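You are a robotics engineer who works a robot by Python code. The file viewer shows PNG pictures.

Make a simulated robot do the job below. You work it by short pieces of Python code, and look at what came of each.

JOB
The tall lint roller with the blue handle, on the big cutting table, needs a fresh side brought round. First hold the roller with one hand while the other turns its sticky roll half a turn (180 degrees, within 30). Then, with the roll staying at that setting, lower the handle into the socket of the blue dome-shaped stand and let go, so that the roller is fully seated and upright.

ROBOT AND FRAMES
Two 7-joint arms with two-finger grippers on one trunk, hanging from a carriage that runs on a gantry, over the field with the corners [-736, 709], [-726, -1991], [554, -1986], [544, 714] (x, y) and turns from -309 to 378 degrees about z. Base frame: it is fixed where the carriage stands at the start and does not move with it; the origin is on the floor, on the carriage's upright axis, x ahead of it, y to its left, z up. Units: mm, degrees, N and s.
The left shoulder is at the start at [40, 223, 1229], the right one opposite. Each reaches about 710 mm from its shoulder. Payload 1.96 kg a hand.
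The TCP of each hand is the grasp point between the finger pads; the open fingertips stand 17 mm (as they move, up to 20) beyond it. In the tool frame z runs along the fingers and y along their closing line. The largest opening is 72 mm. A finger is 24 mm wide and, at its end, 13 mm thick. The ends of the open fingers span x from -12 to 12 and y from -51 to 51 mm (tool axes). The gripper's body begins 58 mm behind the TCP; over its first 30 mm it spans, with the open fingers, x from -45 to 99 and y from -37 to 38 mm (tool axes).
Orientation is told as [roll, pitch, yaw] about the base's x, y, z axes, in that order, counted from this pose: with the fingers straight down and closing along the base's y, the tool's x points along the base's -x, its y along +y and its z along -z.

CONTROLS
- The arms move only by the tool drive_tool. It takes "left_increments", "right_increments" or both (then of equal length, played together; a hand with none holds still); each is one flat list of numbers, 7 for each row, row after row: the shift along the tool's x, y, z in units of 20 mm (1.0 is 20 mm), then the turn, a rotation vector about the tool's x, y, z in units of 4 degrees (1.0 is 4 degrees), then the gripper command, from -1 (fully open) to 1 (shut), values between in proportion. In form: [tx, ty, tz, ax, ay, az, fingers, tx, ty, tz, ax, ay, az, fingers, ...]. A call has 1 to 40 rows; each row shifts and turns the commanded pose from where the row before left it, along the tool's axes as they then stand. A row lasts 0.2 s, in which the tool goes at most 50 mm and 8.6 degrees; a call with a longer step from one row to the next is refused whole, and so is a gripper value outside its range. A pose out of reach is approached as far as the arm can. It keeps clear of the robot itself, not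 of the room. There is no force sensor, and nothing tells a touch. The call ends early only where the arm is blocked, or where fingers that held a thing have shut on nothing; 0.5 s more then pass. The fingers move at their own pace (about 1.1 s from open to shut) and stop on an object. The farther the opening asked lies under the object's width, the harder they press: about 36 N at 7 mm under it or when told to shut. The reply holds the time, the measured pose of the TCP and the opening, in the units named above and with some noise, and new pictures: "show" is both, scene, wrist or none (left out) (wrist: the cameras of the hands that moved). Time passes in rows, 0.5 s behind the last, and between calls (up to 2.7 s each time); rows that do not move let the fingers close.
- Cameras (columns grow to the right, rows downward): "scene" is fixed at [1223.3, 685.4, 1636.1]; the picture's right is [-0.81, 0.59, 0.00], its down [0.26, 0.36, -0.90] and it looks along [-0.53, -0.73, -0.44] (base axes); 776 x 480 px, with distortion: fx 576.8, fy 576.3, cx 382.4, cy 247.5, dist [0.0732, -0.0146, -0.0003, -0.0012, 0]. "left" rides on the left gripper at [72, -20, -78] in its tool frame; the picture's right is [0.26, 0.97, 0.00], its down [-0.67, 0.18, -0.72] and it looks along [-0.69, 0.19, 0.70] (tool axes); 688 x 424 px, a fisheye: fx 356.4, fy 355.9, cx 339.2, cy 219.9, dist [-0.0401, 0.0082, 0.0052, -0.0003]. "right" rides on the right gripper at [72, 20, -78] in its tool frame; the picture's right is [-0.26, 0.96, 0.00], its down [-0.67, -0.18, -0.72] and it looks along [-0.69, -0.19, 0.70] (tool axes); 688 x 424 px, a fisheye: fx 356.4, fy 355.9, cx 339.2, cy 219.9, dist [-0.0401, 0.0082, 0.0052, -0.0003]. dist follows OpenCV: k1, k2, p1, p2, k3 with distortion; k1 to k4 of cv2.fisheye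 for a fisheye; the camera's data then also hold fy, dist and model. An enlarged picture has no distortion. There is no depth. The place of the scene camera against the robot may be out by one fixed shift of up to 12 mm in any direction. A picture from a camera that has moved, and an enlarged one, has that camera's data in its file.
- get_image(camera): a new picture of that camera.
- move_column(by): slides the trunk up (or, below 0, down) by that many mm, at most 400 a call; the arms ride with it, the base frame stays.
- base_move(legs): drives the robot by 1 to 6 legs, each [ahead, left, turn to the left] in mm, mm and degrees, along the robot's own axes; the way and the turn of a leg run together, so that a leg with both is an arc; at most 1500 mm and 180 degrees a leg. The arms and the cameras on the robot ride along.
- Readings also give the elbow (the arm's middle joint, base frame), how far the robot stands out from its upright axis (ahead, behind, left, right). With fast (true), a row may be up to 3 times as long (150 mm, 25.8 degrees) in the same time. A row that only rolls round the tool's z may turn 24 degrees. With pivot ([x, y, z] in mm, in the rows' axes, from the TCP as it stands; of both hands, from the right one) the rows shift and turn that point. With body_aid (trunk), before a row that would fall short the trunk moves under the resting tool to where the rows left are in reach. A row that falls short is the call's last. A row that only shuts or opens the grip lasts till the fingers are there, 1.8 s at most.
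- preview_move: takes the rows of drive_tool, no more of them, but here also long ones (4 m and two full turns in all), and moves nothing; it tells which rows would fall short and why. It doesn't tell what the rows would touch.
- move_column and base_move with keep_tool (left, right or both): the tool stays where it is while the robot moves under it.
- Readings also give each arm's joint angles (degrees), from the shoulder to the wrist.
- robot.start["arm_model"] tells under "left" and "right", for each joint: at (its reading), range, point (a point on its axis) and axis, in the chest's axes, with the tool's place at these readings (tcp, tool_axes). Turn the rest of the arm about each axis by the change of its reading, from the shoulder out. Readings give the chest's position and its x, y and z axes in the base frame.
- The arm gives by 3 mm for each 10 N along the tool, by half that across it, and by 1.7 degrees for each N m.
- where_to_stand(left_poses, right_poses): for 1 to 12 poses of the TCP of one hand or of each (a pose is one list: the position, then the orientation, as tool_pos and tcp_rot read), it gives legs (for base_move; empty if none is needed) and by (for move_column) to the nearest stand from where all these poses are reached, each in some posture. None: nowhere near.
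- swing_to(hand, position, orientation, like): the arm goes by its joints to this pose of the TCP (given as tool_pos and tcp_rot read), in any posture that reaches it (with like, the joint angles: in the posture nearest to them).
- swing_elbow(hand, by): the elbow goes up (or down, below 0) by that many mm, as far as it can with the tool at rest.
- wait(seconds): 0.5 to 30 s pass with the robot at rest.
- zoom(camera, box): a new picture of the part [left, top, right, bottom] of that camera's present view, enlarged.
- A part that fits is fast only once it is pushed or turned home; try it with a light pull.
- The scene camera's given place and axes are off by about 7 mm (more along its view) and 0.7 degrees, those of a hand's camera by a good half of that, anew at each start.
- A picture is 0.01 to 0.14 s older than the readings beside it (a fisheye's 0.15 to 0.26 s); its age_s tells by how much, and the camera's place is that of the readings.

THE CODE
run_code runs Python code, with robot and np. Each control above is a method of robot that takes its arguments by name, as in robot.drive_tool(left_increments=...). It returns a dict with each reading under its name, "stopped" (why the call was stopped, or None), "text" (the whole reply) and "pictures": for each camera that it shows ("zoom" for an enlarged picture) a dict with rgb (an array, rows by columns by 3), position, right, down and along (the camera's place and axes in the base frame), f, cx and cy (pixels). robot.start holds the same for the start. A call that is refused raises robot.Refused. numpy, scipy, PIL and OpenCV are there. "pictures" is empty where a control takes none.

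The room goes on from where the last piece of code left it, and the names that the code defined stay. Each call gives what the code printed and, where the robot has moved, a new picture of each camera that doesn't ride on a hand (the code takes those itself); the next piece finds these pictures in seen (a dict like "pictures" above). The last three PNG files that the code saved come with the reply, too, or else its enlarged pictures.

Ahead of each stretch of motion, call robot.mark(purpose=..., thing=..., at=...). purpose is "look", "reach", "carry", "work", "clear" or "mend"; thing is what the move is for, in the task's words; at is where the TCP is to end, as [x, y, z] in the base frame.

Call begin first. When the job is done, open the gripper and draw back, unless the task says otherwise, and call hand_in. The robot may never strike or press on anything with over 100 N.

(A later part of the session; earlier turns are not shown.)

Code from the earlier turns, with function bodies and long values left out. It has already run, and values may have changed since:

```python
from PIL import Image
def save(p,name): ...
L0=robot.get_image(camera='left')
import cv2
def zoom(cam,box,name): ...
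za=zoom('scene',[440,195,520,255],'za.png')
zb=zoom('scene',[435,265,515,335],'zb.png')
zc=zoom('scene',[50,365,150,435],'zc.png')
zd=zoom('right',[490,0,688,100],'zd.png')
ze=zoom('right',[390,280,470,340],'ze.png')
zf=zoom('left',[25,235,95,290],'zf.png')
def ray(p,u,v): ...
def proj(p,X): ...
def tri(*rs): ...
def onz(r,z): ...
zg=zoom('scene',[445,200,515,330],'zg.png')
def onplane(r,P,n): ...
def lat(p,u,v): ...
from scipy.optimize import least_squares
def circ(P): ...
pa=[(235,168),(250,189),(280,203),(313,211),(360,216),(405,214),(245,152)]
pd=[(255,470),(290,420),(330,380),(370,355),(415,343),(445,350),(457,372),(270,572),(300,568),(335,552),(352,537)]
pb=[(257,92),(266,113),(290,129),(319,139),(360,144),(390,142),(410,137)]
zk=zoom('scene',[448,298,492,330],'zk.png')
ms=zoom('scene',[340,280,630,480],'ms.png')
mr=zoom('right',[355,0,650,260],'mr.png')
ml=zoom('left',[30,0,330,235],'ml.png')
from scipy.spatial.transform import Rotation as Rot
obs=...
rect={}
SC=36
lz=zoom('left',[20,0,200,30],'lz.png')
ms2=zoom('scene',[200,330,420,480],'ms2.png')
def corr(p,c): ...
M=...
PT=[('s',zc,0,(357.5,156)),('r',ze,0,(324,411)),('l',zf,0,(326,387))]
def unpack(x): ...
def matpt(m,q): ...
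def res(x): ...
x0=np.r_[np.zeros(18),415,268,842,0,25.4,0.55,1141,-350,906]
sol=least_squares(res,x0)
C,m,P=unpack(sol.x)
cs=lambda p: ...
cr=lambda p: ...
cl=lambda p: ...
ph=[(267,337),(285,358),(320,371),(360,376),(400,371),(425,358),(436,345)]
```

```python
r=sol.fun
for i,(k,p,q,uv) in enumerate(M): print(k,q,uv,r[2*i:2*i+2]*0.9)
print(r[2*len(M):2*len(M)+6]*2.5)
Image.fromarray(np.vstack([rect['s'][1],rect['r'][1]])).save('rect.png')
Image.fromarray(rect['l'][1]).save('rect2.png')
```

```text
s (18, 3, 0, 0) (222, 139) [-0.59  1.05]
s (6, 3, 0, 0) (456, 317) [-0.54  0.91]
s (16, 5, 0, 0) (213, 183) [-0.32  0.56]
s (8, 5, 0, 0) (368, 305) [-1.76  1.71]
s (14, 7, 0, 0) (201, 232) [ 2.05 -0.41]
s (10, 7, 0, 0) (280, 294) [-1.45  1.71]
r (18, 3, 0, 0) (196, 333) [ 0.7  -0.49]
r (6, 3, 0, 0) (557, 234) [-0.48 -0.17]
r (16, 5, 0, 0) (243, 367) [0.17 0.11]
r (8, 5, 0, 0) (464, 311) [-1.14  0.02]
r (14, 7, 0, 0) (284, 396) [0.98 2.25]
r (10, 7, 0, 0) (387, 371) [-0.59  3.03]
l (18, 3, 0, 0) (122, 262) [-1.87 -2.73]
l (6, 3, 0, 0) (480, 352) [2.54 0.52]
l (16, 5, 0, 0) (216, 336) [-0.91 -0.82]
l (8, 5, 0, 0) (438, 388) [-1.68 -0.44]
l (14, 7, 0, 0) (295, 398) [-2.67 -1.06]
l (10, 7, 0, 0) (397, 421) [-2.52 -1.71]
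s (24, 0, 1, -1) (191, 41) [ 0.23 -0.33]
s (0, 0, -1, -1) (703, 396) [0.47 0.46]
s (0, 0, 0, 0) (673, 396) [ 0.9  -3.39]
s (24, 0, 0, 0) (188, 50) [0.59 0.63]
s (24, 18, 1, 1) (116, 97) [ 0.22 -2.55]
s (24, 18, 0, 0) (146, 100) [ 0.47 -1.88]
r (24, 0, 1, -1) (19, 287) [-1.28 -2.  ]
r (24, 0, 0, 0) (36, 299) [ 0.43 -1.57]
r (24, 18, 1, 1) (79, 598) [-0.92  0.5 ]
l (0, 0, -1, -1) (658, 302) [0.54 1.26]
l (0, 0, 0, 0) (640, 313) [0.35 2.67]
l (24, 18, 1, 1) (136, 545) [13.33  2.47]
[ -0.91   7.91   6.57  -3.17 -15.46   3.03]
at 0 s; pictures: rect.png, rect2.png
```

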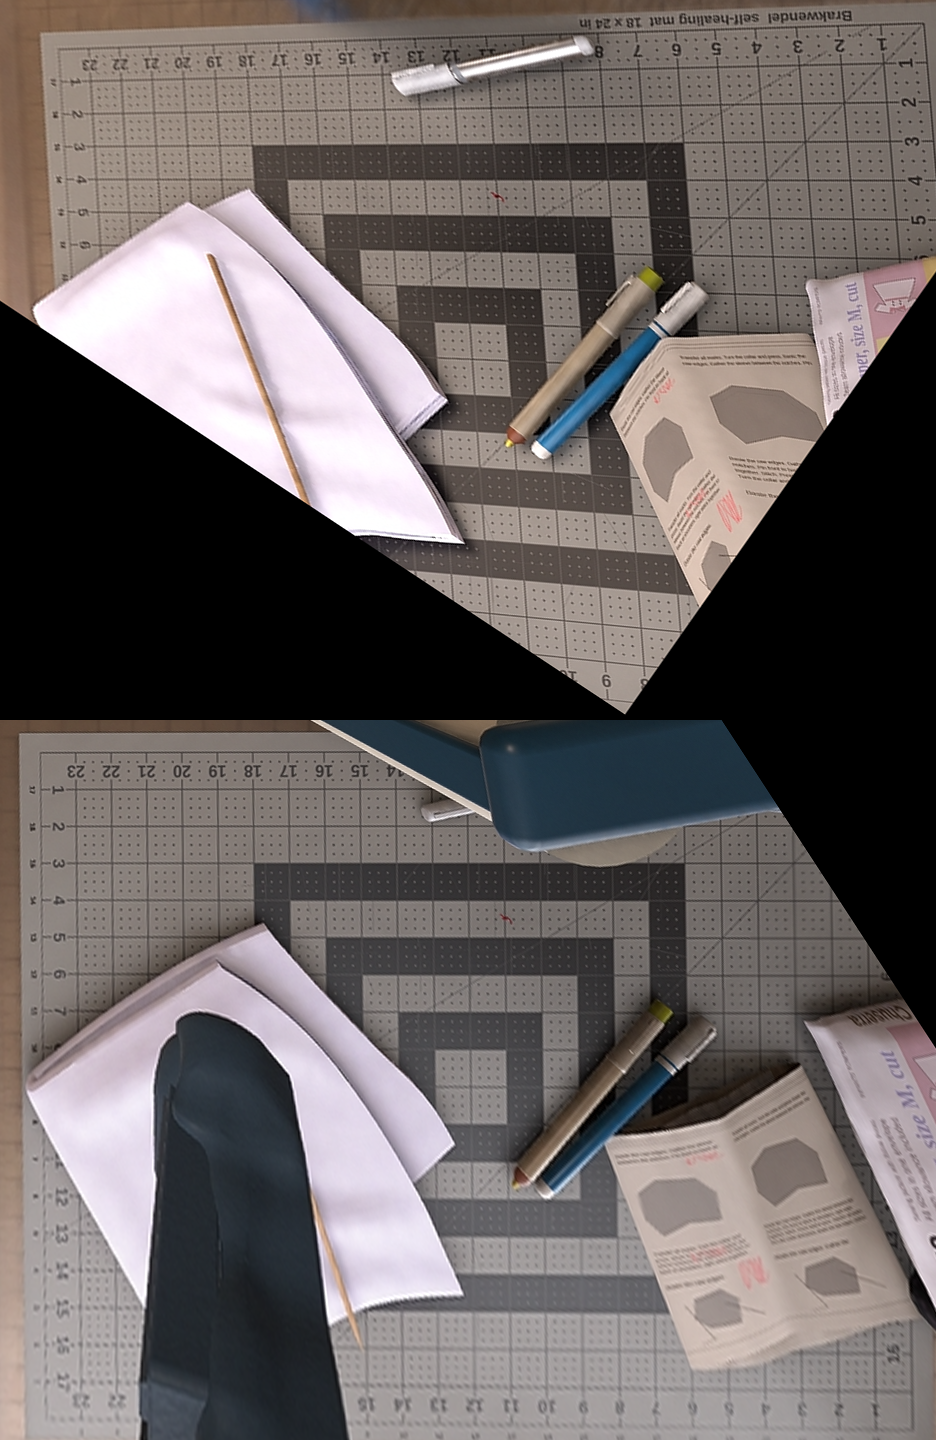

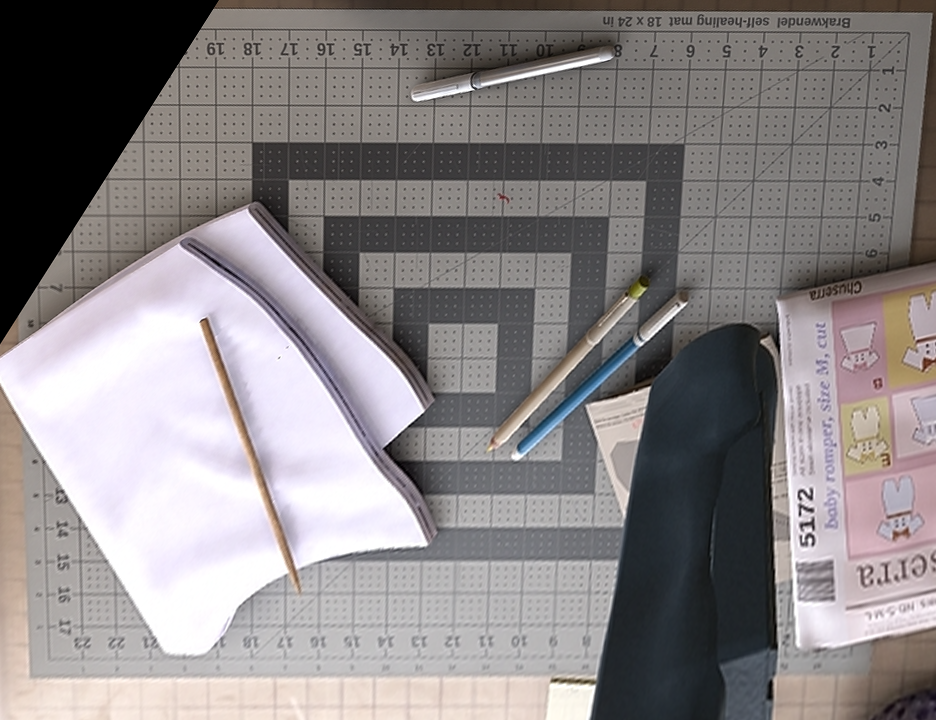

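```python
M=[q for q in M if not (q[0]=='l' and q[2]==(24,18,1,1))]
sol=least_squares(res,x0,loss='soft_l1');C,m,P=unpack(sol.x);print(C,m,P,sol.cost)
def Hmat(p,m,SC=36):
    ab=[(0,0),(24,0),(24,18),(0,18),(12,9)]
    A=np.array([[(25-a)*SC,(b+1)*SC] for a,b in ab],float)
    B=np.array([proj(p,matpt(m,(a,b,0,0)))[0] for a,b in ab]);return cv2.getPerspectiveTransform(A[:4].astype('f4'),B[:4].astype('f4'))
def crossings(p,m,SC=36):
    H=Hmat(p,m);g=cv2.warpPerspective(p['rgb'],H,(26*SC,20*SC),flags=cv2.WARP_INVERSE_MAP|cv2.INTER_CUBIC).astype('f4').mean(2)
    k=np.arange(-8,9);T=-np.maximum(np.exp(-k[:,None]**2/1.6),np.exp(-k[None]**2/1.6)).astype('f4')
    out=[]
    for a in range(0,25):
        for b in range(0,19):
            x,y=(25-a)*SC,(b+1)*SC;w=g[y-14:y+15,x-14:x+15]
            if w.min()<5: continue
            s=cv2.matchTemplate(w,T,cv2.TM_CCOEFF_NORMED);j,i=np.unravel_index(s.argmax(),s.shape)
            if s.max()<0.65 or not(0<i<12 and 0<j<12): continue
            dx=0.5*(s[j,i-1]-s[j,i+1])/(s[j,i-1]-2*s[j,i]+s[j,i+1]);dy=0.5*(s[j-1,i]-s[j+1,i])/(s[j-1,i]-2*s[j,i]+s[j+1,i])
            uv=cv2.perspectiveTransform(np.array([[[x+i-6+dx,y+j-6+dy]]],float),H)[0,0];out.append(((a,b,0,0),uv))
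    return out
for it in range(2):
    G=[(k,p,crossings(corr(p,C[k]),m)) for k,p in [('s',ms),('s',ms2),('r',mr),('r',zd),('l',ml),('l',lz)]]
    print([len(g[2]) for g in G])
    def res2(x):
        C,m,P=unpack(x);r=[]
        for k,p,g in G:
            if g: r+=list(((proj(corr(p,C[k]),[matpt(m,q) for q,_ in g])-np.array([u for _,u in g]))/0.3).ravel())
        for k,p,i,uv in PT: r+=list((proj(corr(p,C[k]),P[i])[0]-uv)/2.5)
        r+=list(C['s'][:3]/[8,8,10])+list(C['s'][3:]/0.5)
        for k in 'rl': r+=list(C[k][:3]/3)+list(C[k][3:]/0.3)
        r.append((m[4]-25.4)/0.1)
        return np.array(r)
    sol=least_squares(res2,sol.x,loss='soft_l1',f_scale=2);C,m,P=unpack(sol.x);print(C,m,P,sol.cost,np.median(np.abs(sol.fun))*0.3, sol.fun[-25:-19]*2.5)
for z in (1116,1120,1124,1128,1132):
    print(z,circ([onz(ray(cs(za),*q),z) for q in pa]),circ([onz(ray(cr(zd),*q),z) for q in pd]))
print('handle foot',circ([onz(ray(cs(zk),*q),m[2]-1) for q in ph]))
print([onz(ray(cl(lz),*q),m[2]-1) for q in [(98,140),(90,148),(95,120),(80,93)]])
```

```text
{'s': array([ 0.92, -5.09,  3.34,  0.5 , -0.07, -1.16]), 'r': array([ 1.12,  1.11,  3.46,  0.11, -0.19,  0.33]), 'l': array([ 0.52, -1.23, -2.21,  0.18,  0.1 ,  0.32])} [408.51 266.97 860.34   0.29  25.43   0.57] [[1134.34 -352.59  906.18]] 29.876326231967052
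[102, 52, 108, 53, 115, 50]
{'s': array([ 0.2 , -2.06,  3.63,  0.67,  0.04, -1.05]), 'r': array([ 0.31,  0.38,  4.12,  0.05, -0.01,  0.34]), 'l': array([ 1.37, -0.07, -3.34,  0.16,  0.09,  0.38])} [408.09 267.33 862.06   0.18  25.4   42.32] [[1132.33 -350.98  908.26]] 44.263217573637775 0.04113150357130735 [ 0.28 -0.32 -0.69  0.3   1.11  0.25]
[104, 55, 112, 53, 118, 51]
{'s': array([ 0.12, -1.96,  3.65,  0.67,  0.04, -1.05]), 'r': array([ 0.33,  0.34,  4.16,  0.05, -0.01,  0.34]), 'l': array([ 1.34, -0.04, -3.41,  0.16,  0.1 ,  0.38])} [ 408.1   267.37  862.      0.18   25.4  1835.06] [[1132.33 -350.95  908.2 ]] 35.98364265375623 0.034066851591859404 [ 0.26 -0.32 -0.65  0.26  1.05  0.25]
1116 (array([ 297.3, -216.8,   32.4]), 0.36) (array([ 337.5, -164.7,   35.8]), 0.98)
1120 (array([ 304.4, -209.8,   32.2]), 0.37) (array([ 336.3, -168.1,   35.1]), 0.98)
1124 (array([ 311.4, -203. ,   32. ]), 0.34) (array([ 335.2, -171.6,   34.5]), 0.94)
1128 (array([ 318.6, -196.1,   31.7]), 0.37) (array([ 334. , -175.1,   33.9]), 0.98)
1132 (array([ 325.6, -189.2,   31.5]), 0.38) (array([ 332.9, -178.6,   33.3]), 0.92)
handle foot (array([ 331.1, -176.3,   14.4]), 0.44)
[array([ 339.4, -165.7,  861. ]), array([ 343.8, -171.9,  861. ]), array([ 331.6, -162. ,  861. ]), array([ 322.9, -162.7,  861. ])]
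at 0 s; pictures: none, as the robot has not moved
```

```python
m[5]=0.57
from scipy.ndimage import map_coordinates
for z in (1134,1136,1138):
    print(z,circ([onz(ray(cs(za),*q),z) for q in pa]),circ([onz(ray(cr(zd),*q),z) for q in pd]), onz(ray(cs(za),313,211),z))
for z in (970,972,974,976): print(z,circ([onz(ray(cs(zb),*q),z) for q in pb]), onz(ray(cs(zb),319,139),z))
ax=np.array([331.,-176.3])
print([lat(cs(zb),*q) for q in [(300,375),(378,380),(303,310),(385,310),(309,250),(389,250),(316,200),(389,200),(321,175),(389,180),(321,160),(319,146)]])
print('socket rim',circ([onz(ray(cs(zc),u,v),908.2) for u,v in [(297,170),(418,141),(380,121),(335,191),(320,139),(395,175)]]))
print('base rim',circ([onz(ray(cs(zc),u,v),863) for u,v in [(177,335),(230,398),(310,411),(440,380),(540,315),(589,235)]]))
for z in (1150,1153,1156):
    print(z,'r',[tuple(onz(ray(cr(zd),u,v),z)[:2]) for u,v in [(258,492),(245,560),(600,335),(540,445)]])
    print(z,'s',[tuple(onz(ray(cs(za),u,v),z)[:2]) for u,v in [(278,73),(232,95),(522,152),(468,174)]])
def circle(c,r,z,n=72):
    a=np.linspace(0,2*np.pi,n);return np.c_[c[0]+r*np.cos(a),c[1]+r*np.sin(a),np.full(n,z)]
def box(x0,x1,y0,y1,z0,z1):
    L=[np.array([[x0,y0,z],[x1,y0,z],[x1,y1,z],[x0,y1,z],[x0,y0,z]],float) for z in (z0,z1)]
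    return L+[np.array([[x,y,z0],[x,y,z1]],float) for x in (x0,x1) for y in (y0,y1)]
def model():
    return [circle((0,0),14.4,0),circle((0,0),14.4,50),circle((0,0),12,84),circle((0,-6),32,112),circle((0,-6),32,275)]+box(-15,15,-48,57,279,293)+box(-15,15,-48,57,96,108)+box(-16,16,37,57,96,279)+box(-10,10,-45,-41,108,279)
def draw(p,lines,name,T=None,col=(255,0,0),sc=1):
    im=np.ascontiguousarray(p['rgb']).copy()
    if sc!=1: im=cv2.resize(im,None,fx=sc,fy=sc,interpolation=cv2.INTER_CUBIC)
    for l in lines:
        l=np.array(l,float)
        if len(l)<10: l=np.vstack([np.linspace(a,b,8) for a,b in zip(l[:-1],l[1:])])
        if T is not None: l=l@T[0].T+T[1]
        l=l[(l-p['position'])@p['along']>5]
        if len(l)<2: continue
        cv2.polylines(im,[(((proj(p,l)+0.5)*sc-0.5)*16).round().astype(np.int32)],False,col,1,cv2.LINE_AA,4)
    if name: Image.fromarray(im).save(name)
    return im
Rz=lambda a:Rot.from_euler('z',a,degrees=True).as_matrix()
T0=(Rz(9.5),np.array([331,-176.3,861]))
draw(cs(zg),model(),'o1.png',T0,sc=2);draw(cr(zd),model(),'o2.png',T0);draw(cs(za),model(),'o3.png',T0);
```

```text
1134 (array([ 329.2, -185.7,   31.3]), 0.37) (array([ 332.3, -180.3,   33. ]), 0.96) [ 356.3 -170.7 1134. ]
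1136 (array([ 332.8, -182.3,   31.2]), 0.39) (array([ 331.7, -182. ,   32.6]), 0.91) [ 359.7 -167.3 1136. ]
1138 (array([ 336.3, -178.8,   31.1]), 0.35) (array([ 331.1, -183.7,   32.3]), 0.88) [ 363.2 -163.9 1138. ]
970 (array([ 328.5, -185.6,   31.8]), 0.1) [ 356.5 -170.4  970. ]
972 (array([ 331.3, -183. ,   31.7]), 0.11) [ 359.1 -167.8  972. ]
974 (array([ 333.9, -180.4,   31.6]), 0.03) [ 361.7 -165.3  974. ]
976 (array([ 336.6, -177.8,   31.5]), 0.06) [ 364.3 -162.7  976. ]
[(-12.9, 860.1), (14.9, 861.7), (-13.9, 887.5), (14.9, 891.1), (-13.7, 912.5), (14.2, 915.9), (-12.8, 933.1), (12.5, 936.2), (-12.0, 943.4), (11.8, 944.2), (-12.4, 949.4), (-13.5, 954.9)]
socket rim (array([1132.1, -350.7,   15.4]), 0.38)
base rim (array([1132.7, -354.3,   53.6]), 1.14)
1150 r [(325.7, -218.9), (348.9, -214.5), (311.6, -133.4), (337.8, -128.5)]
1150 s [(320.2, -225.4), (343.5, -219.7), (304.7, -142.4), (329.2, -139.1)]
1153 r [(324.9, -221.1), (347.7, -216.8), (311.0, -136.9), (336.8, -132.1)]
1153 s [(325.8, -219.8), (348.9, -214.2), (310.4, -137.3), (334.7, -134.0)]
1156 r [(324.0, -223.4), (346.5, -219.1), (310.4, -140.5), (335.8, -135.7)]
1156 s [(331.3, -214.2), (354.4, -208.6), (316.0, -132.2), (340.2, -129.0)]
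at 0 s; pictures: o1.png, o2.png, o3.png
```

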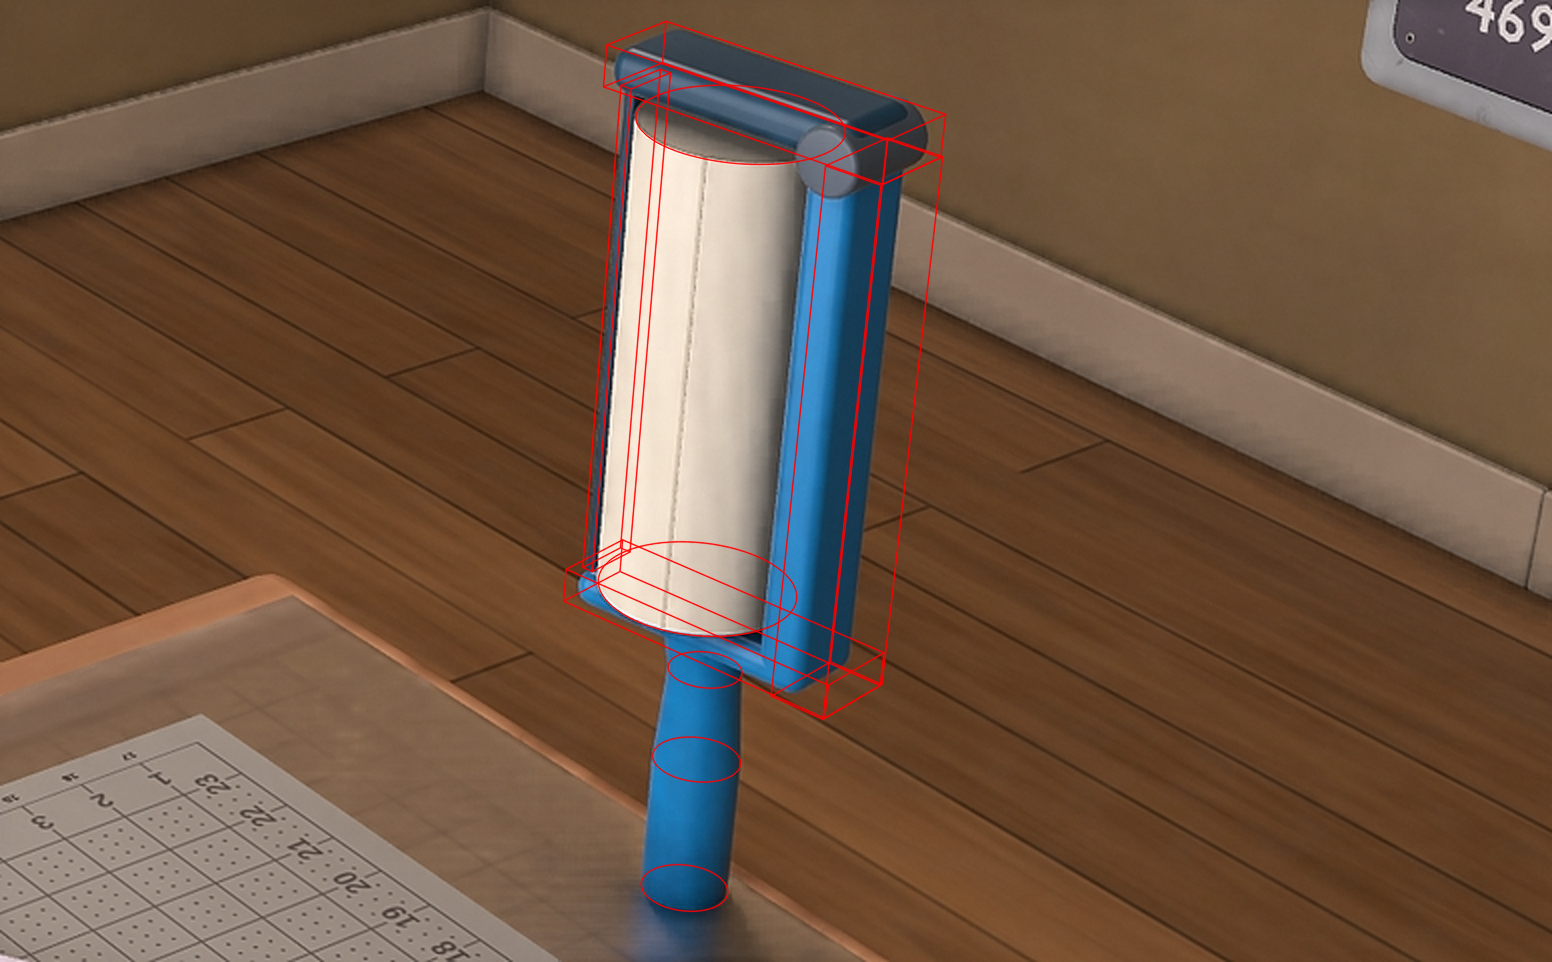

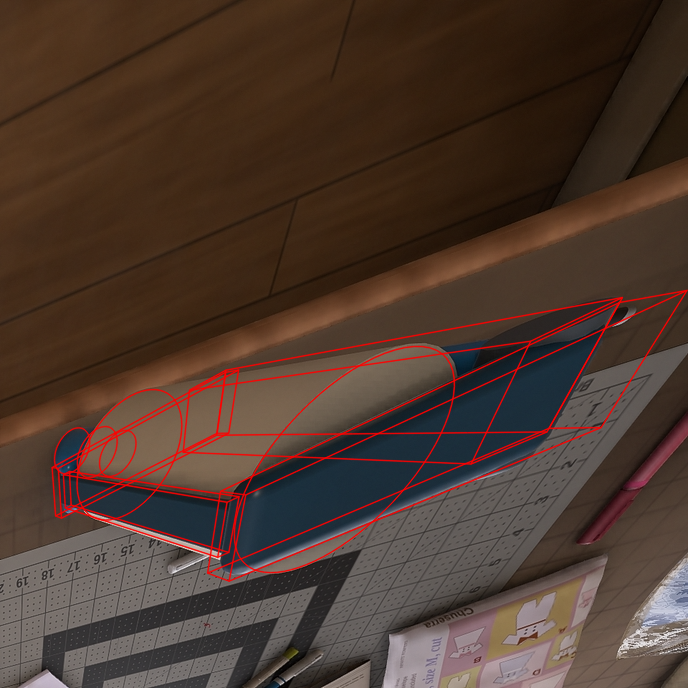

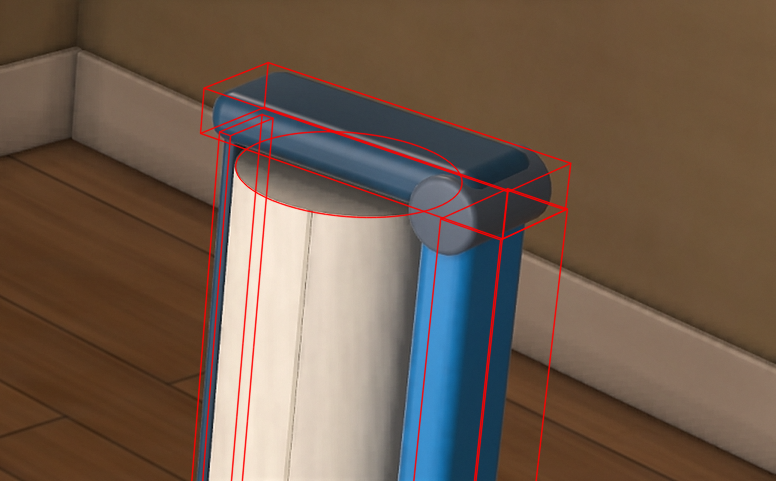

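```python
AM=robot.start['arm_model']
def fk(side,q,pts=False):
    a=AM[side];R=np.eye(3);t=np.zeros(3);P=[]
    for i in range(7):
        p=np.array(a['point'][i]);u=np.array(a['axis'][i]);u=u/np.linalg.norm(u)
        P.append(R@p+t)
        Ri=Rot.from_rotvec(u*np.radians(q[i]-a['at'][i])).as_matrix()
        t=t+R@(p-Ri@p);R=R@Ri
    X=R@np.array(a['tcp'])+t;Rt=R@np.array(a['tool_axes']).T
    return (X,Rt,P) if pts else (X,Rt)
RB=np.diag([-1.,1,-1])
def rpy2R(r): return Rot.from_euler('xyz',r,degrees=True).as_matrix()@RB
def R2rpy(R): return Rot.from_matrix(R@RB).as_euler('xyz',degrees=True)
def side_R(head,pitch=0,up=True):
    z=np.array([np.cos(np.radians(pitch)),0,-np.sin(np.radians(pitch))]);y=np.array([0,-1. if up else 1.,0]);x=np.cross(y,z)
    return Rz(head)@np.stack([x,y,z],1)
def ik(side,X,R,q0,w=0.002):
    rg=np.array(AM[side]['range'])
    def f(q):
        x,r=fk(side,q);return np.r_[x-X,np.degrees(Rot.from_matrix(r@R.T).as_rotvec())*3,w*(q-q0)]
    s=least_squares(f,np.clip(q0,rg[:,0]+1,rg[:,1]-1),bounds=(rg[:,0],rg[:,1]),max_nfev=60);return s.x,np.linalg.norm(s.fun[:6])
def margin(side,q):
    rg=np.array(AM[side]['range']);return np.minimum(q-rg[:,0],rg[:,1]-q).min()
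rng=np.random.default_rng(0)
def sols(side,X,R,n=20):
    rg=np.array(AM[side]['range']);o=[]
    for i in range(n):
        q,e=ik(side,X,R,rng.uniform(rg[:,0],rg[:,1]))
        if e<1:o.append((margin(side,q),q))
    return sorted(o,key=lambda a:-a[0])
chest=np.array([0,0,1229.])
for side,heads in (('right',(10,40,70,100)),('left',(-20,-50,-80))):
    for h in heads:
        for up in (True,False):
            o=sols(side,np.array([331,-176,935])-chest,side_R(h,0,up),12)
            print(side,h,up,len(o),*( [round(o[0][0]),o[0][1].round(0),(fk(side,o[0][1],True)[2][3]+chest).round(0)] if o else []))
```

```text
right 10 True 6 18 [-18.  41. 129. 117. -51.  -4.  18.] [  -9. -376. 1022.]
right 10 False 5 11 [ -14.   43.  123.  116.  -55.   -3. -161.] [   3. -382. 1024.]
right 40 True 7 23 [ 39.  62.  63. 109. -61. -12.  50.] [ 120. -442. 1111.]
right 40 False 4 32 [   5.   64.  109.  112.  -40.  -18. -138.] [  61. -446. 1093.]
right 70 True 9 38 [ 56.  63.  57.  95. -46. -42.  64.] [ 148. -443. 1137.]
right 70 False 5 48 [  44.   66.   75.   96.  -33.  -44. -122.] [ 127. -449. 1129.]
right 100 True 6 40 [ 51.  54.  90.  75.  26. -75.  27.] [ 177. -417. 1119.]
right 100 False 5 40 [  59.   52.   63.   74.  -35.  -75. -110.] [ 189. -412. 1126.]
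left -20 True 3 1 [  8. -22.  97.  57. -63.  -1.  12.] [  74.  100. 1000.]
left -20 False 2 1 [  15.  -22.   84.   52.  -71.   12. -159.] [  98.   99. 1005.]
left -50 True 7 25 [ 24.   2.  91.  81. -35.   5.  26.] [146. 205. 990.]
left -50 False 8 25 [  30.    2.   82.   79.  -42.    9. -147.] [ 168.  204. 1001.]
left -80 True 4 32 [ 38.   9.  94.  76.  -4. -16.  40.] [ 203.  235. 1024.]
left -80 False 2 30 [  49.    7.   74.   75.  -23.  -14. -125.] [ 232.  229. 1051.]
at 0 s; pictures: none, as the robot has not moved
```

```python
print(L0.keys())
rs=[robot.get_image(camera='right') for i in range(6)]
for r in rs: print(r.get('clock'),r.get('right_tool_pos'),r.get('right_tcp_rot'),r.get('robot x, y, heading'),r['pictures']['right']['position'],r['pictures']['right']['along']*100)
from scipy.spatial.transform import Slerp
def rows_from(poses,grips):
    out=[]
    for (p0,R0_),(p1,R1),g in zip(poses[:-1],poses[1:],grips):
        out+=list(R0_.T@(np.array(p1)-p0)/20)+list(np.degrees(Rot.from_matrix(R0_.T@R1).as_rotvec())/4)+[g]
    return [float(x) for x in out]
def ease(n,a=0.25):
    t=(np.arange(n)+0.5)/n;v=np.minimum(1,np.minimum(t,1-t)/a);s=np.r_[0,np.cumsum(v)];return s/s[-1]
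def bez(P,s):
    P=[np.array(p,float) for p in P]
    while len(P)>1:P=[a+(b-a)*s for a,b in zip(P[:-1],P[1:])]
    return P[0]
def path(P,Ra,Rb,n,rend=1.0):
    sl=Slerp([0,1],Rot.from_matrix([Ra,Rb]));nr=int(round(n*rend));sr=np.r_[ease(nr),np.ones(n-nr)]
    return [(bez(P,s),sl(min(1,u)).as_matrix()) for s,u in zip(ease(n),sr)]
def pose(r,side): return np.array(r[side+'_tool_pos']),rpy2R(r[side+'_tcp_rot'])
HD=55;Rg=side_R(HD);Pg=np.array([331,-176.3,935.]);dirg=Rg[:,2]
p0,Ra=pose(robot.start,'right')
pr=path([p0,[320,-400,1080],Pg-dirg*190,Pg-dirg*75],Ra,Rg,24,0.92)
rows=rows_from(pr,[-1]*24);A=np.array(rows).reshape(-1,7);print(np.linalg.norm(A[:,:3],axis=1).max()*20,np.linalg.norm(A[:,3:6],axis=1).max()*4)
print(robot.preview_move(right_increments=rows)['text'])
hand=np.array([[x,y,z] for x in(-12,12) for y in(-51,-36,36,51) for z in(20,-20,-58)]+[[x,y,z] for x in(-50,25,105) for y in(-45,50) for z in(-58,-110)]+[[x,y,z] for x in(-55,55) for y in(-55,55) for z in(-150,-220)])
q=np.array(AM['right']['at'])
for p,R in pr:
    q,e=ik('right',p-chest,R,q,0.01);W=hand@R.T+p
    d=np.hypot(np.maximum(0,np.linalg.norm(W[:,:2]-Pg[:2],axis=1)-50),np.maximum(0,W[:,2]-1155)).min()
    print(p.round(0),q.round(0),round(e,1),'clear',round(d),'zmin',round(W[:,2].min()))
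```

```text
dict_keys(['stopped', 'text', 'taken', 'pictures'])
None None None None [ 268.2 -361.9 1346.4] [ 68.93 -18.83 -69.96]
None None None None [ 268.2 -361.9 1346.4] [ 68.93 -18.83 -69.96]
None None None None [ 268.2 -361.9 1346.4] [ 68.93 -18.83 -69.96]
None None None None [ 268.2 -361.9 1346.4] [ 68.93 -18.83 -69.96]
None None None None [ 268.2 -361.9 1346.4] [ 68.93 -18.83 -69.96]
None None None None [ 268.2 -361.9 1346.4] [ 68.93 -18.83 -69.96]
28.725315286567998 8.567530620863417
every row is in reach
[ 338. -381. 1268.] [165.  -2. -45.  93. -44. -73.  -1.] 0.0 clear 139 zmin 1248
[ 338. -381. 1265.] [165.  -1. -45.  93. -44. -73.  -1.] 0.0 clear 138 zmin 1245
[ 337. -382. 1257.] [165.   0. -44.  93. -43. -73.   1.] 0.0 clear 134 zmin 1235
[ 335. -383. 1245.] [164.   3. -44.  94. -43. -74.   3.] 0.0 clear 127 zmin 1220
[ 333. -384. 1227.] [163.   6. -43.  94. -42. -74.   5.] 0.0 clear 119 zmin 1199
[ 329. -384. 1204.] [162.  11. -41.  95. -41. -73.   8.] 0.0 clear 111 zmin 1173
[ 323. -383. 1178.] [160.  17. -40.  96. -39. -73.  12.] 0.0 clear 103 zmin 1142
[ 317. -381. 1150.] [159.  23. -39.  98. -38. -72.  15.] 0.0 clear 100 zmin 1111
[ 310. -378. 1123.] [157.  29. -38.  99. -37. -71.  19.] 0.0 clear 98 zmin 1082
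[ 302. -373. 1098.] [156.  35. -38.  99. -36. -69.  22.] 0.0 clear 97 zmin 1055
[ 295. -367. 1074.] [154.  42. -37. 100. -35. -68.  25.] 0.0 clear 95 zmin 1030
[ 288. -360. 1052.] [153.  49. -36. 100. -35. -67.  28.] 0.0 clear 92 zmin 1008
[ 281. -352. 1031.] [151.  56. -35. 101. -34. -65.  31.] 0.0 clear 89 zmin 988
[ 276. -342. 1012.] [150.  63. -34. 101. -34. -64.  33.] 0.0 clear 86 zmin 971
[ 271. -332.  995.] [148.  70. -33. 101. -33. -62.  36.] 0.0 clear 83 zmin 957
[ 268. -321.  980.] [147.  77. -32. 101. -32. -60.  38.] 0.0 clear 78 zmin 936
[ 266. -309.  966.] [147.  84. -31. 101. -30. -58.  41.] 0.0 clear 72 zmin 919
[ 266. -296.  955.] [147.  91. -31. 102. -29. -56.  43.] 0.0 clear 65 zmin 906
[ 268. -282.  947.] [148.  97. -31. 103. -27. -54.  45.] 0.0 clear 55 zmin 896
[ 271. -269.  941.] [150. 101. -31. 104. -26. -51.  45.] 0.0 clear 45 zmin 888
[ 276. -258.  937.] [151. 105. -32. 104. -25. -48.  46.] 0.0 clear 35 zmin 883
[ 281. -249.  936.] [152. 107. -32. 105. -24. -47.  46.] 0.0 clear 27 zmin 881
[ 284. -243.  935.] [154. 108. -33. 105. -22. -45.  45.] 0.0 clear 21 zmin 880
[ 287. -239.  935.] [155. 109. -33. 106. -21. -45.  45.] 0.0 clear 17 zmin 880
[ 288. -238.  935.] [155. 109. -33. 106. -21. -44.  45.] 0.0 clear 16 zmin 880
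at 0 s; pictures: scene
```

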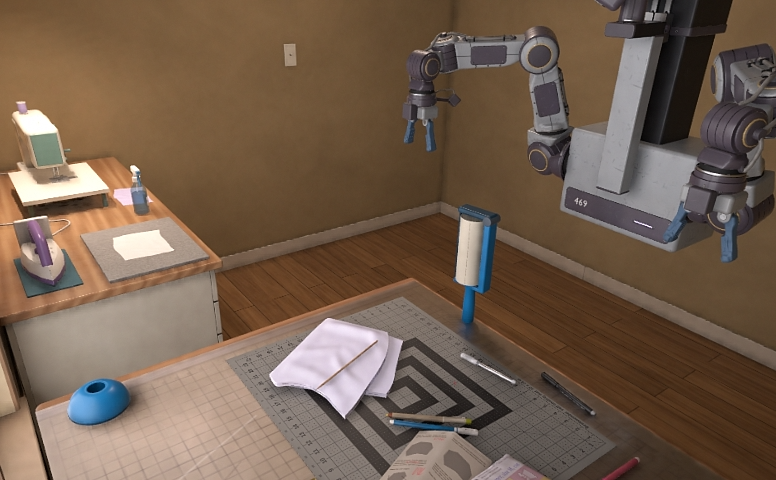

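```python
qg,_=ik('right',Pg-chest,Rg,q,0.01);print(qg.round(0))
for P_,h in (([380,-120,1005],55),([380,-120,1005],35),([592,-201,1005],35),([592,-201,938],35),([592,-201,938],20),([592,-120,938],35)):
    q2,e=ik('right',np.array(P_)-chest,side_R(h),qg,0.01);print(P_,h,q2.round(0),round(e,1))
pl0,Rl0=pose(robot.start,'left')
for c in (-100,80):
    ql=np.array(AM['left']['at'])
    for d in (-30,0,30):
        ql,e=ik('left',np.array([380,-125,1191])-chest,rpy2R([0,0,c+d]),ql,0.01);print(c+d,ql.round(0),round(e,1))
    ps=[(pl0,Rl0),(np.array([380,-125,1270.]),rpy2R([0,0,c-30])),(np.array([380,-125,1191.]),rpy2R([0,0,c-30])),(np.array([380,-125,1191.]),rpy2R([0,0,c+30]))]
    print(robot.preview_move(left_increments=rows_from(ps,[-1]*3))['text'])
for h in (20,35,55):
    print(h,robot.where_to_stand(right_poses=[[1132,-351,z,*R2rpy(side_R(h,0.01))] for z in (935,1005)])['text'])
```

```text
[170. 120. -38. 107.  -6. -33.  39.]
[380, -120, 1005] 55 [170. 147.  -6. 116.  35. -12.  31.] 5.3
[380, -120, 1005] 35 [170. 136. -32. 124.  -9.   3.  29.] 0.0
[592, -201, 1005] 35 [170. 147.  -5. 111.   9.  -1.  32.] 145.1
[592, -201, 938] 35 [170. 147.  -9. 104.   8.  -4.  29.] 149.4
[592, -201, 938] 20 [170. 147. -11. 105.   0.   1.  29.] 142.9
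[592, -120, 938] 35 [170. 147. -16. 109.   4.  -1.  27.] 171.5
-130 [ 145.  -23.   48.   65.   24.  -68. -102.] 24.5
-100 [145. -23.  48.  65.  24. -68. -73.] 24.5
-70 [145. -23.  48.  65.  24. -68. -43.] 24.5
left hand would fall short: row 1, 2, 3 (row 1: the arm would meet the robot's body; short by 171.0 mm and 52.0 degrees; no clear posture reaches the last pose from here; it does with the tool turned by [-14.0, -5.0, 0.0] degrees about the base axes; with body_aid the robot looks for a place from which the rows are in reach)
50 [145. -23.  48.  65.  24. -68.  78.] 24.5
80 [145. -23.  48.  65.  24. -68. 107.] 24.5
110 [145. -23.  48.  65.  24. -68. 137.] 24.5
left hand would fall short: row 1, 2, 3 (row 1: the arm would meet the robot's body; short by 127.0 mm and 14.0 degrees; no clear posture reaches the last pose from here; it does with the tool turned by [-14.0, -5.0, 0.0] degrees about the base axes; with body_aid the robot looks for a place from which the rows are in reach)
20 legs: [[543.9, -150.8, 0.0]]
by: -100.0
35 legs: [[525.0, -150.0, 0.0], [0.0, 0.0, 15.0]]
by: -100.0
55 legs: [[543.9, -150.8, 0.0], [0.0, 0.0, 30.0]]
by: -100.0
at 0 s; pictures: scene
```

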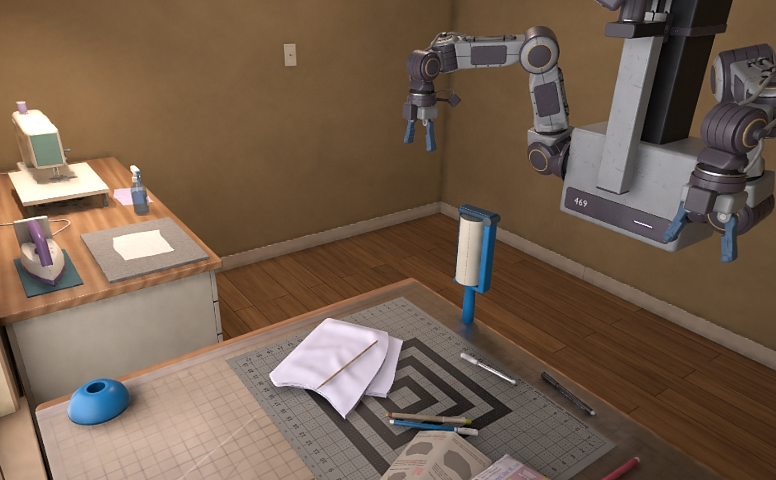

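```python
q0=np.array(AM['right']['at'])
def clear(p,R):
    W=hand@R.T+p
    return round(np.hypot(np.maximum(0,np.linalg.norm(W[:,:2]-Pg[:2],axis=1)-50),np.maximum(0,W[:,2]-1155)).min()),round(W[:,2].min())
for HD in (55,70):
  Rg=side_R(HD);dirg=Rg[:,2]
  for seed in ([10,65,100,110,-40,-30,20],[50,70,65,105,-40,-35,45],[90,75,30,105,-45,-35,60]):
    q1,e=ik('right',Pg-dirg*100+[0,0,10]-chest,Rg,np.array(seed,float),0.01)
    print(HD,q1.round(0),round(e,1),'elbow',(fk('right',q1,True)[2][3]+chest).round(0))
    for s in np.linspace(0,1,11)[1:]:
        X,R=fk('right',q0+(q1-q0)*s);print('   ',(X+chest).round(0),clear(X+chest,R),end='')
    print()
for P_ in ([380,-40],[380,0],[340,0],[380,40],[420,40]):
  for c in (-80,):
    ps=[(pl0,Rl0),(np.array([*P_,1260.]),rpy2R([0,0,c+30])),(np.array([*P_,1181.]),rpy2R([0,0,c+30])),(np.array([*P_,1181.]),rpy2R([0,0,c-30]))]
    print(P_,ik('left',ps[1][0]-chest,ps[1][1],np.array(AM['left']['at']),0.01),robot.preview_move(left_increments=rows_from(ps,[-1]*3))['text'])
```

```text
55 [  6.  80. 102. 105. -46. -44.  56.] 0.0 elbow [  52. -475. 1160.]
    [ 361. -316. 1150.] (37, 1116)    [ 340. -243. 1058.] (0, 1013)    [ 302. -174. 1004.] (0, 954)    [ 270. -119.  983.] (0, 933)    [255. -88. 981.] (0, 903)    [257. -84. 981.] (0, 868)    [ 268. -106.  975.] (0, 852)    [ 276. -149.  962.] (0, 851)    [ 277. -203.  950.] (0, 864)    [ 274. -258.  945.] (38, 890)
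55 [ 39.  79.  62. 103. -57. -41.  61.] 0.0 elbow [  77. -474. 1163.]
    [ 359. -334. 1171.] (56, 1138)    [ 351. -282. 1089.] (2, 1047)    [ 328. -229. 1032.] (0, 983)    [ 303. -184.  998.] (0, 948)    [ 284. -152.  981.] (0, 930)    [ 276. -138.  973.] (0, 906)    [ 276. -143.  967.] (0, 883)    [ 278. -168.  959.] (0, 871)    [ 278. -208.  951.] (0, 874)    [ 274. -258.  945.] (38, 890)
55 [ 61.  73.  32. 101. -71. -36.  66.] 0.0 elbow [ 109. -467. 1163.]
    [ 358. -347. 1186.] (71, 1155)    [ 357. -308. 1114.] (28, 1075)    [ 344. -267. 1058.] (0, 1012)    [ 325. -230. 1018.] (0, 969)    [ 308. -201.  993.] (0, 945)    [ 296. -184.  978.] (0, 927)    [ 288. -181.  968.] (0, 909)    [ 285. -193.  960.] (0, 893)    [ 281. -219.  952.] (0, 886)    [ 274. -258.  945.] (38, 890)
70 [ 14.  77. 108.  93. -28. -62.  58.] 0.0 elbow [  69. -471. 1150.]
    [ 364. -319. 1159.] (41, 1126)    [ 351. -250. 1071.] (0, 1029)    [ 320. -184. 1016.] (0, 968)    [ 293. -132.  991.] (0, 943)    [ 279. -101.  984.] (0, 923)    [280. -95. 981.] (0, 889)    [ 289. -115.  974.] (0, 865)    [ 298. -156.  962.] (0, 857)    [ 300. -211.  950.] (0, 864)    [ 297. -270.  945.] (38, 890)
70 [ 42.  75.  71.  90. -49. -59.  69.] 0.0 elbow [  94. -468. 1155.]
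    [ 362. -335. 1177.] (58, 1146)    [ 359. -283. 1100.] (5, 1060)    [ 342. -233. 1044.] (0, 998)    [ 321. -190. 1009.] (0, 961)    [ 306. -160.  989.] (0, 943)    [ 299. -147.  979.] (0, 921)    [ 299. -154.  970.] (0, 898)    [ 301. -179.  961.] (0, 881)    [ 301. -219.  951.] (0, 878)    [ 297. -270.  945.] (38, 890)
70 [ 58.  69.  44.  85. -68. -53.  80.] 0.0 elbow [ 123. -460. 1154.]
    [ 362. -344. 1191.] (71, 1161)    [ 365. -304. 1122.] (26, 1084)    [ 356. -263. 1067.] (0, 1023)    [ 342. -228. 1028.] (0, 981)    [ 328. -201. 1002.] (0, 955)    [ 318. -186.  985.] (0, 937)    [ 312. -186.  972.] (0, 917)    [ 309. -201.  962.] (0, 900)    [ 304. -230.  952.] (0, 890)    [ 297. -270.  945.] (38, 890)
[380, -40] (array([151.34, -19.05,  23.38,  61.  , -41.37, -83.7 ,  20.75]), 0.0060971382574634995) left hand would fall short: row 1, 2, 3 (row 1: the arm would meet the robot's body; short by 75.0 mm and 11.0 degrees; another posture of the arm reaches the last pose; with body_aid the robot looks for a place from which the rows are in reach)
[380, 0] (array([155.83, -16.82,  15.87,  69.03, -49.23, -79.19,  20.26]), 0.004723479494400558) left hand would fall short: row 1 (row 1: the arm would meet the robot's body; short by 44.0 mm and 7.0 degrees; another posture of the arm reaches the last pose; with body_aid the robot looks for a place from which the rows are in reach)
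[340, 0] (array([165.2 , -18.94,  14.57,  79.69, -56.74, -73.36,  25.06]), 0.0030953879552439506) left hand would fall short: row 1, 2, 3 (row 1: the arm would meet the robot's body; short by 207.0 mm and 34.0 degrees; another posture of the arm reaches the last pose; with body_aid the robot looks for a place from which the rows are in reach)
[380, 40] (array([159.38, -15.96,   7.51,  75.38, -55.6 , -75.32,  17.61]), 0.0034898406212235545) left hand would fall short: row 2 (row 2: the arm would meet the robot's body; short by 79.0 mm and 0.0 degrees; another posture of the arm reaches the last pose; with body_aid the robot looks for a place from which the rows are in reach)
[420, 40] (array([149.87, -13.11,  10.91,  63.2 , -46.31, -82.24,  12.12]), 0.005685320505808106) left hand would fall short: row 2 (row 2: the arm would meet the robot's body; short by 50.0 mm and 0.0 degrees; another posture of the arm reaches the last pose; with body_aid the robot looks for a place from which the rows are in reach)
at 0 s; pictures: scene
```

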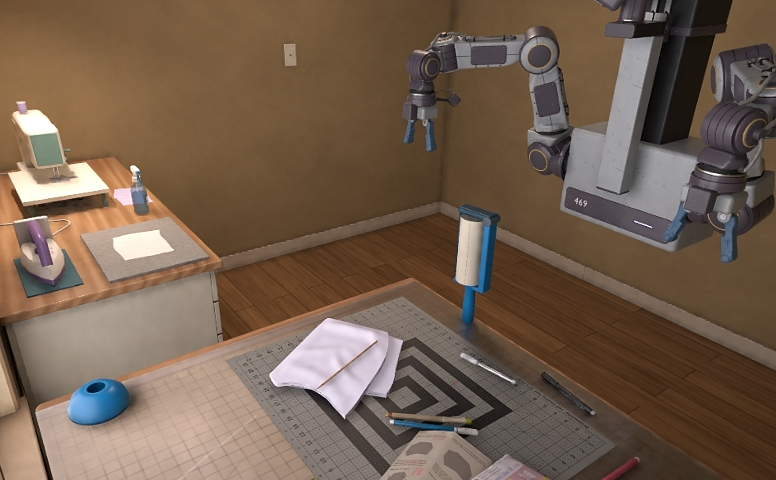

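```python
def pv(side,ps): return robot.preview_move(**{side+'_increments':rows_from(ps,[-1]*(len(ps)-1))})['text']
# right holds, own resolution
print('R own',pv('right',pr+[(Pg,side_R(55)),(Pg+[0,0,70],side_R(55)),(np.array([400,110,1005.]),side_R(70)),(np.array([560,-200,1005.]),side_R(25))]))
# right turns
for P_ in ([332,-182],[370,-150],[400,-120]):
  for c in (100,-80):
    print(P_,c,pv('right',[(p0,Ra),(np.array([*P_,1268.]),rpy2R([0,0,c-30])),(np.array([*P_,1121.]),rpy2R([0,0,c-30])),(np.array([*P_,1121.]),rpy2R([0,0,c+30]))]))
ql0=np.array(AM['left']['at'])
for HD in (-80,-60):
  Rg=side_R(HD);dirg=Rg[:,2]
  pl=path([pl0,[340,250,1080],Pg-dirg*220,Pg-dirg*85],Rl0,Rg,24,0.92)
  print('L own',HD,pv('left',pl+[(Pg,Rg),(Pg+[0,0,70],Rg),(np.array([560,200,1005.]),side_R(-25))]))
  for seed in ([10,25,110,90,0,-30,20],[50,25,75,90,-20,-35,45],[70,20,50,90,-45,-35,60]):
    q1,e=ik('left',Pg-dirg*100+[0,0,10]-chest,Rg,np.array(seed,float),0.01)
    print(HD,q1.round(0),round(e,1),'elbow',(fk('left',q1,True)[2][3]+chest).round(0))
    for s in np.linspace(0,1,11)[1:]:
        X,R=fk('left',ql0+(q1-ql0)*s);print('   ',(X+chest).round(0),clear(X+chest,R),end='')
    print()
```

```text
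R own every row is in reach
[332, -182] 100 right hand would fall short: row 1, 2, 3 (row 1: the arm would meet the robot's body; short by 56.0 mm and 20.0 degrees; another posture of the arm reaches the last pose; with body_aid the robot looks for a place from which the rows are in reach)
[332, -182] -80 right hand would fall short: row 1, 2, 3 (row 1: the arm would meet the robot's body; short by 55.0 mm and 30.0 degrees; another posture of the arm reaches the last pose; with body_aid the robot looks for a place from which the rows are in reach)
[370, -150] 100 right hand would fall short: row 2 (row 2: the arm would meet the robot's body; short by 139.0 mm and 0.0 degrees; another posture of the arm reaches the last pose; with body_aid the robot looks for a place from which the rows are in reach)
[370, -150] -80 every row is in reach
[400, -120] 100 right hand would fall short: row 2 (row 2: the arm would meet the robot's body; short by 98.0 mm and 0.0 degrees; another posture of the arm reaches the last pose; with body_aid the robot looks for a place from which the rows are in reach)
[400, -120] -80 every row is in reach
L own -80 every row is in reach
-80 [ 25.  28. 113.  97.  12. -17.  30.] 0.0 elbow [ 151.  322. 1013.]
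    [ 376.  242. 1166.] (318, 1138)    [ 365.  168. 1075.] (240, 1038)    [ 326.   90. 1009.] (161, 965)    [278.  16. 975.] (96, 927)    [238. -49. 970.] (60, 922)    [219. -98. 984.] (39, 925)    [ 225. -128.  999.] (19, 928)    [ 250. -135. 1003.] (0, 916)    [ 285. -118.  986.] (0, 904)    [314. -78. 945.] (38, 890)
-80 [ 48.  29.  77.  96. -20. -16.  49.] 0.0 elbow [ 213.  327. 1063.]
    [ 375.  255. 1184.] (331, 1156)    [ 375.  196. 1106.] (271, 1070)    [ 355.  134. 1043.] (207, 1000)    [ 325.   73. 1000.] (145, 953)    [295.  16. 977.] (92, 929)    [274. -31. 969.] (53, 923)    [266. -67. 970.] (25, 913)    [273. -88. 971.] (8, 908)    [291. -92. 964.] (14, 898)    [314. -78. 945.] (38, 890)
-80 [ 63.  22.  51.  94. -43. -11.  62.] 0.0 elbow [ 254.  301. 1099.]
    [ 375.  263. 1197.] (339, 1170)    [ 383.  212. 1128.] (286, 1094)    [ 375.  158. 1069.] (232, 1028)    [ 355.  104. 1023.] (177, 977)    [332.  52. 992.] (127, 944)    [312.   5. 974.] (85, 927)    [298. -33. 966.] (54, 916)    [295. -61. 962.] (34, 905)    [301. -76. 957.] (29, 898)    [314. -78. 945.] (38, 890)
L own -60 every row is in reach
-60 [  6.  24. 113. 107.  -8.  -1.  15.] 0.0 elbow [ 76. 305. 983.]
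    [ 371.  234. 1153.] (308, 1122)    [ 345.  152. 1052.] (222, 1011)    [288.  67. 987.] (144, 938)    [223. -13. 963.] (100, 911)    [174. -81. 976.] (68, 916)    [ 157. -131. 1005.] (56, 912)    [ 172. -159. 1031.] (45, 906)    [ 210. -162. 1033.] (19, 904)    [ 253. -138. 1004.] (0, 899)    [281. -90. 945.] (38, 890)
-60 [ 32.  26.  77. 105. -38.   4.  30.] 0.0 elbow [ 166.  312. 1018.]
    [ 373.  247. 1172.] (322, 1143)    [ 365.  179. 1085.] (252, 1046)    [ 332.  109. 1020.] (180, 973)    [289.  40. 982.] (118, 930)    [250. -21. 969.] (75, 917)    [226. -70. 974.] (50, 911)    [ 222. -103.  984.] (30, 898)    [ 235. -118.  987.] (10, 887)    [ 258. -114.  975.] (10, 887)    [281. -90. 945.] (38, 890)
-60 [ 49.  19.  54. 103. -57.  11.  40.] 0.0 elbow [ 219.  287. 1049.]
    [ 375.  254. 1185.] (330, 1157)    [ 377.  194. 1108.] (268, 1070)    [ 357.  130. 1045.] (203, 999)    [ 326.   68. 1002.] (142, 951)    [294.  11. 979.] (91, 926)    [270. -37. 971.] (54, 918)    [257. -73. 972.] (31, 906)    [258. -94. 973.] (18, 890)    [ 268. -100.  965.] (21, 885)    [281. -90. 945.] (38, 890)
at 0 s; pictures: scene
```

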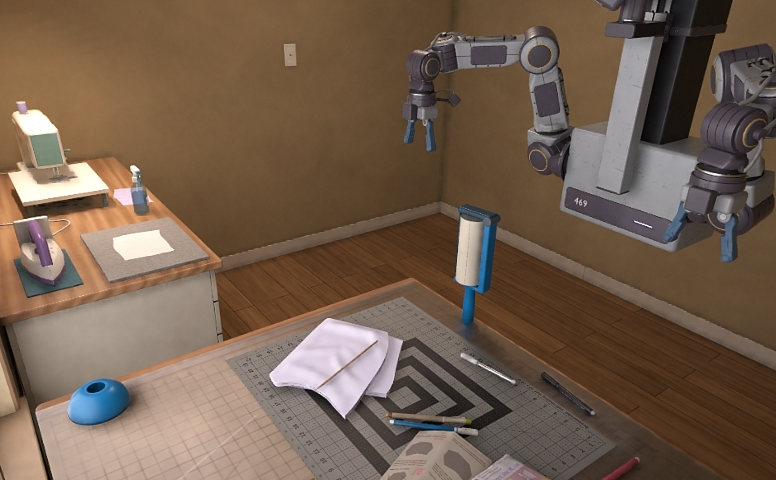

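```python
def lin(pa_,Ra_,pb_,Rb_,n): return path([pa_,pb_],Ra_,Rb_,n)
for P_ in ([400,0],[440,0],[400,50],[440,50],[400,100],[440,100]):
  for c in (-75,105):
    R1=rpy2R([0,0,c-30*np.sign(c)]);R2=rpy2R([0,0,c+30*np.sign(c)])
    a=np.array([*P_,1268.]);b=np.array([*P_,1191.])
    ps=lin(pl0,Rl0,a,R1,14)+lin(a,R1,b,R1,4)[1:]+lin(b,R1,b,R2,4)[1:]+lin(b,R2,a,R2,4)[1:]
    print(P_,c,pv('left',ps)[:150])
```

```text
[400, 0] -75 left hand would fall short: row 16, 17, 18, 19, 20, 21, 22, 23, 24 (row 16: the arm would meet the robot's body; short by 25.0 mm and 0.0 degrees; ano
[400, 0] 105 left hand would fall short: row 15, 25 (row 15: the arm would meet the robot's body; short by 3.0 mm and 0.0 degrees; another posture of the arm reach
[440, 0] -75 every row is in reach
[440, 0] 105 left hand would fall short: row 24 (row 24: the arm would meet the robot's body; short by 14.0 mm and 0.0 degrees; another posture of the arm reaches 
[400, 50] -75 left hand would fall short: row 16 (row 16: the arm would meet the robot's body; short by 19.0 mm and 0.0 degrees; another posture of the arm reaches 
[400, 50] 105 every row is in reach
[440, 50] -75 every row is in reach
[440, 50] 105 every row is in reach
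[400, 100] -75 left hand would fall short: row 17 (row 17: the arm would meet the robot's body; short by 24.0 mm and 0.0 degrees; another posture of the arm reaches 
[400, 100] 105 every row is in reach
[440, 100] -75 every row is in reach
[440, 100] 105 every row is in reach
at 0 s; pictures: scene
```

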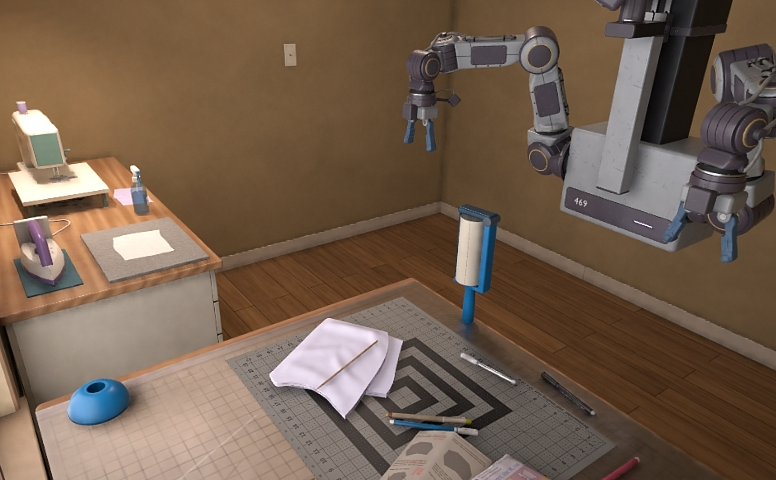

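```python
HD=55;Rg=side_R(HD);Pg=np.array([331,-176.3,937.]);dirg=Rg[:,2]
pr=path([p0,[320,-405,1080],Pg-dirg*195,Pg-dirg*80],Ra,Rg,25,0.92)
print(pv('right',pr+[(Pg,Rg)]+path([Pg,Pg+[0,0,80],[440,65,1005]],Rg,Rg,10)[1:]))
robot.mark(purpose='reach',thing='lint roller handle',at=Pg.tolist())
r=robot.drive_tool(right_increments=rows_from(pr,[-1]*25),show='wrist')
print(r['text']);cmd={'right':pr[-1],'left':(pl0,Rl0)};print(cmd['right'][0],np.degrees(Rot.from_matrix(pose(r,'right')[1]@Rg.T).as_rotvec()))
w1=r['pictures']['right'];r_pre=r
def model():
    return [circle((0,0),14.3,0),circle((0,0),14.1,50),circle((0,0),12,84),circle((0,-6),31.5,111.5),circle((0,-6),31.5,275)]+box(-14.5,14.5,-47,48,279,292)+box(-14.5,14.5,-47,48,96,108)+box(-14.5,14.5,31,48,96,279)+box(-10,10,-44,-41,108,279)
T0=(Rz(10.3),np.array([331,-176.3,861]))
draw(cr(w1),model(),'o1.png',T0,sc=2);
```

```text
every row is in reach
clock: 5.5
left_tool_pos: [345.7, 307.2, 1267.3]
left_tcp_rot: [0.0, 0.0, 0.0]
left_opening: 71.8
left_joint angles: [167.2, -8.7, -37.4, 97.0, -51.3, -71.1, 13.9]
left_elbow: [120.5, 200.2, 1476.8]
right_tool_pos: [285.0, -241.9, 937.0]
right_tcp_rot: [14.6, 89.7, -110.2]
right_opening: 72.1
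right_joint angles: [154.6, 107.6, -34.0, 105.7, -22.8, -44.8, 46.1]
right_elbow: [20.7, -465.8, 1136.6]
right joints allow a turn about the tool's z of: [150.0, -220.0]
trunk travel left (down, up): [-632.0, 208.0]
robot x, y, heading: [-0.9, 0.0, 0.1]
stands out: [392.0, 94.0, 366.0, 534.0]
chest position: [-0.7, -0.7, 1228.6]
chest axes: [[1.0, 0.0, 0.0], [0.0, 1.0, 0.0], [0.0, 0.0, 1.0]]
[ 285.11 -241.83  937.  ] [-0.28  0.1   0.2 ]
at 5 s; pictures: scene, o1.png
```

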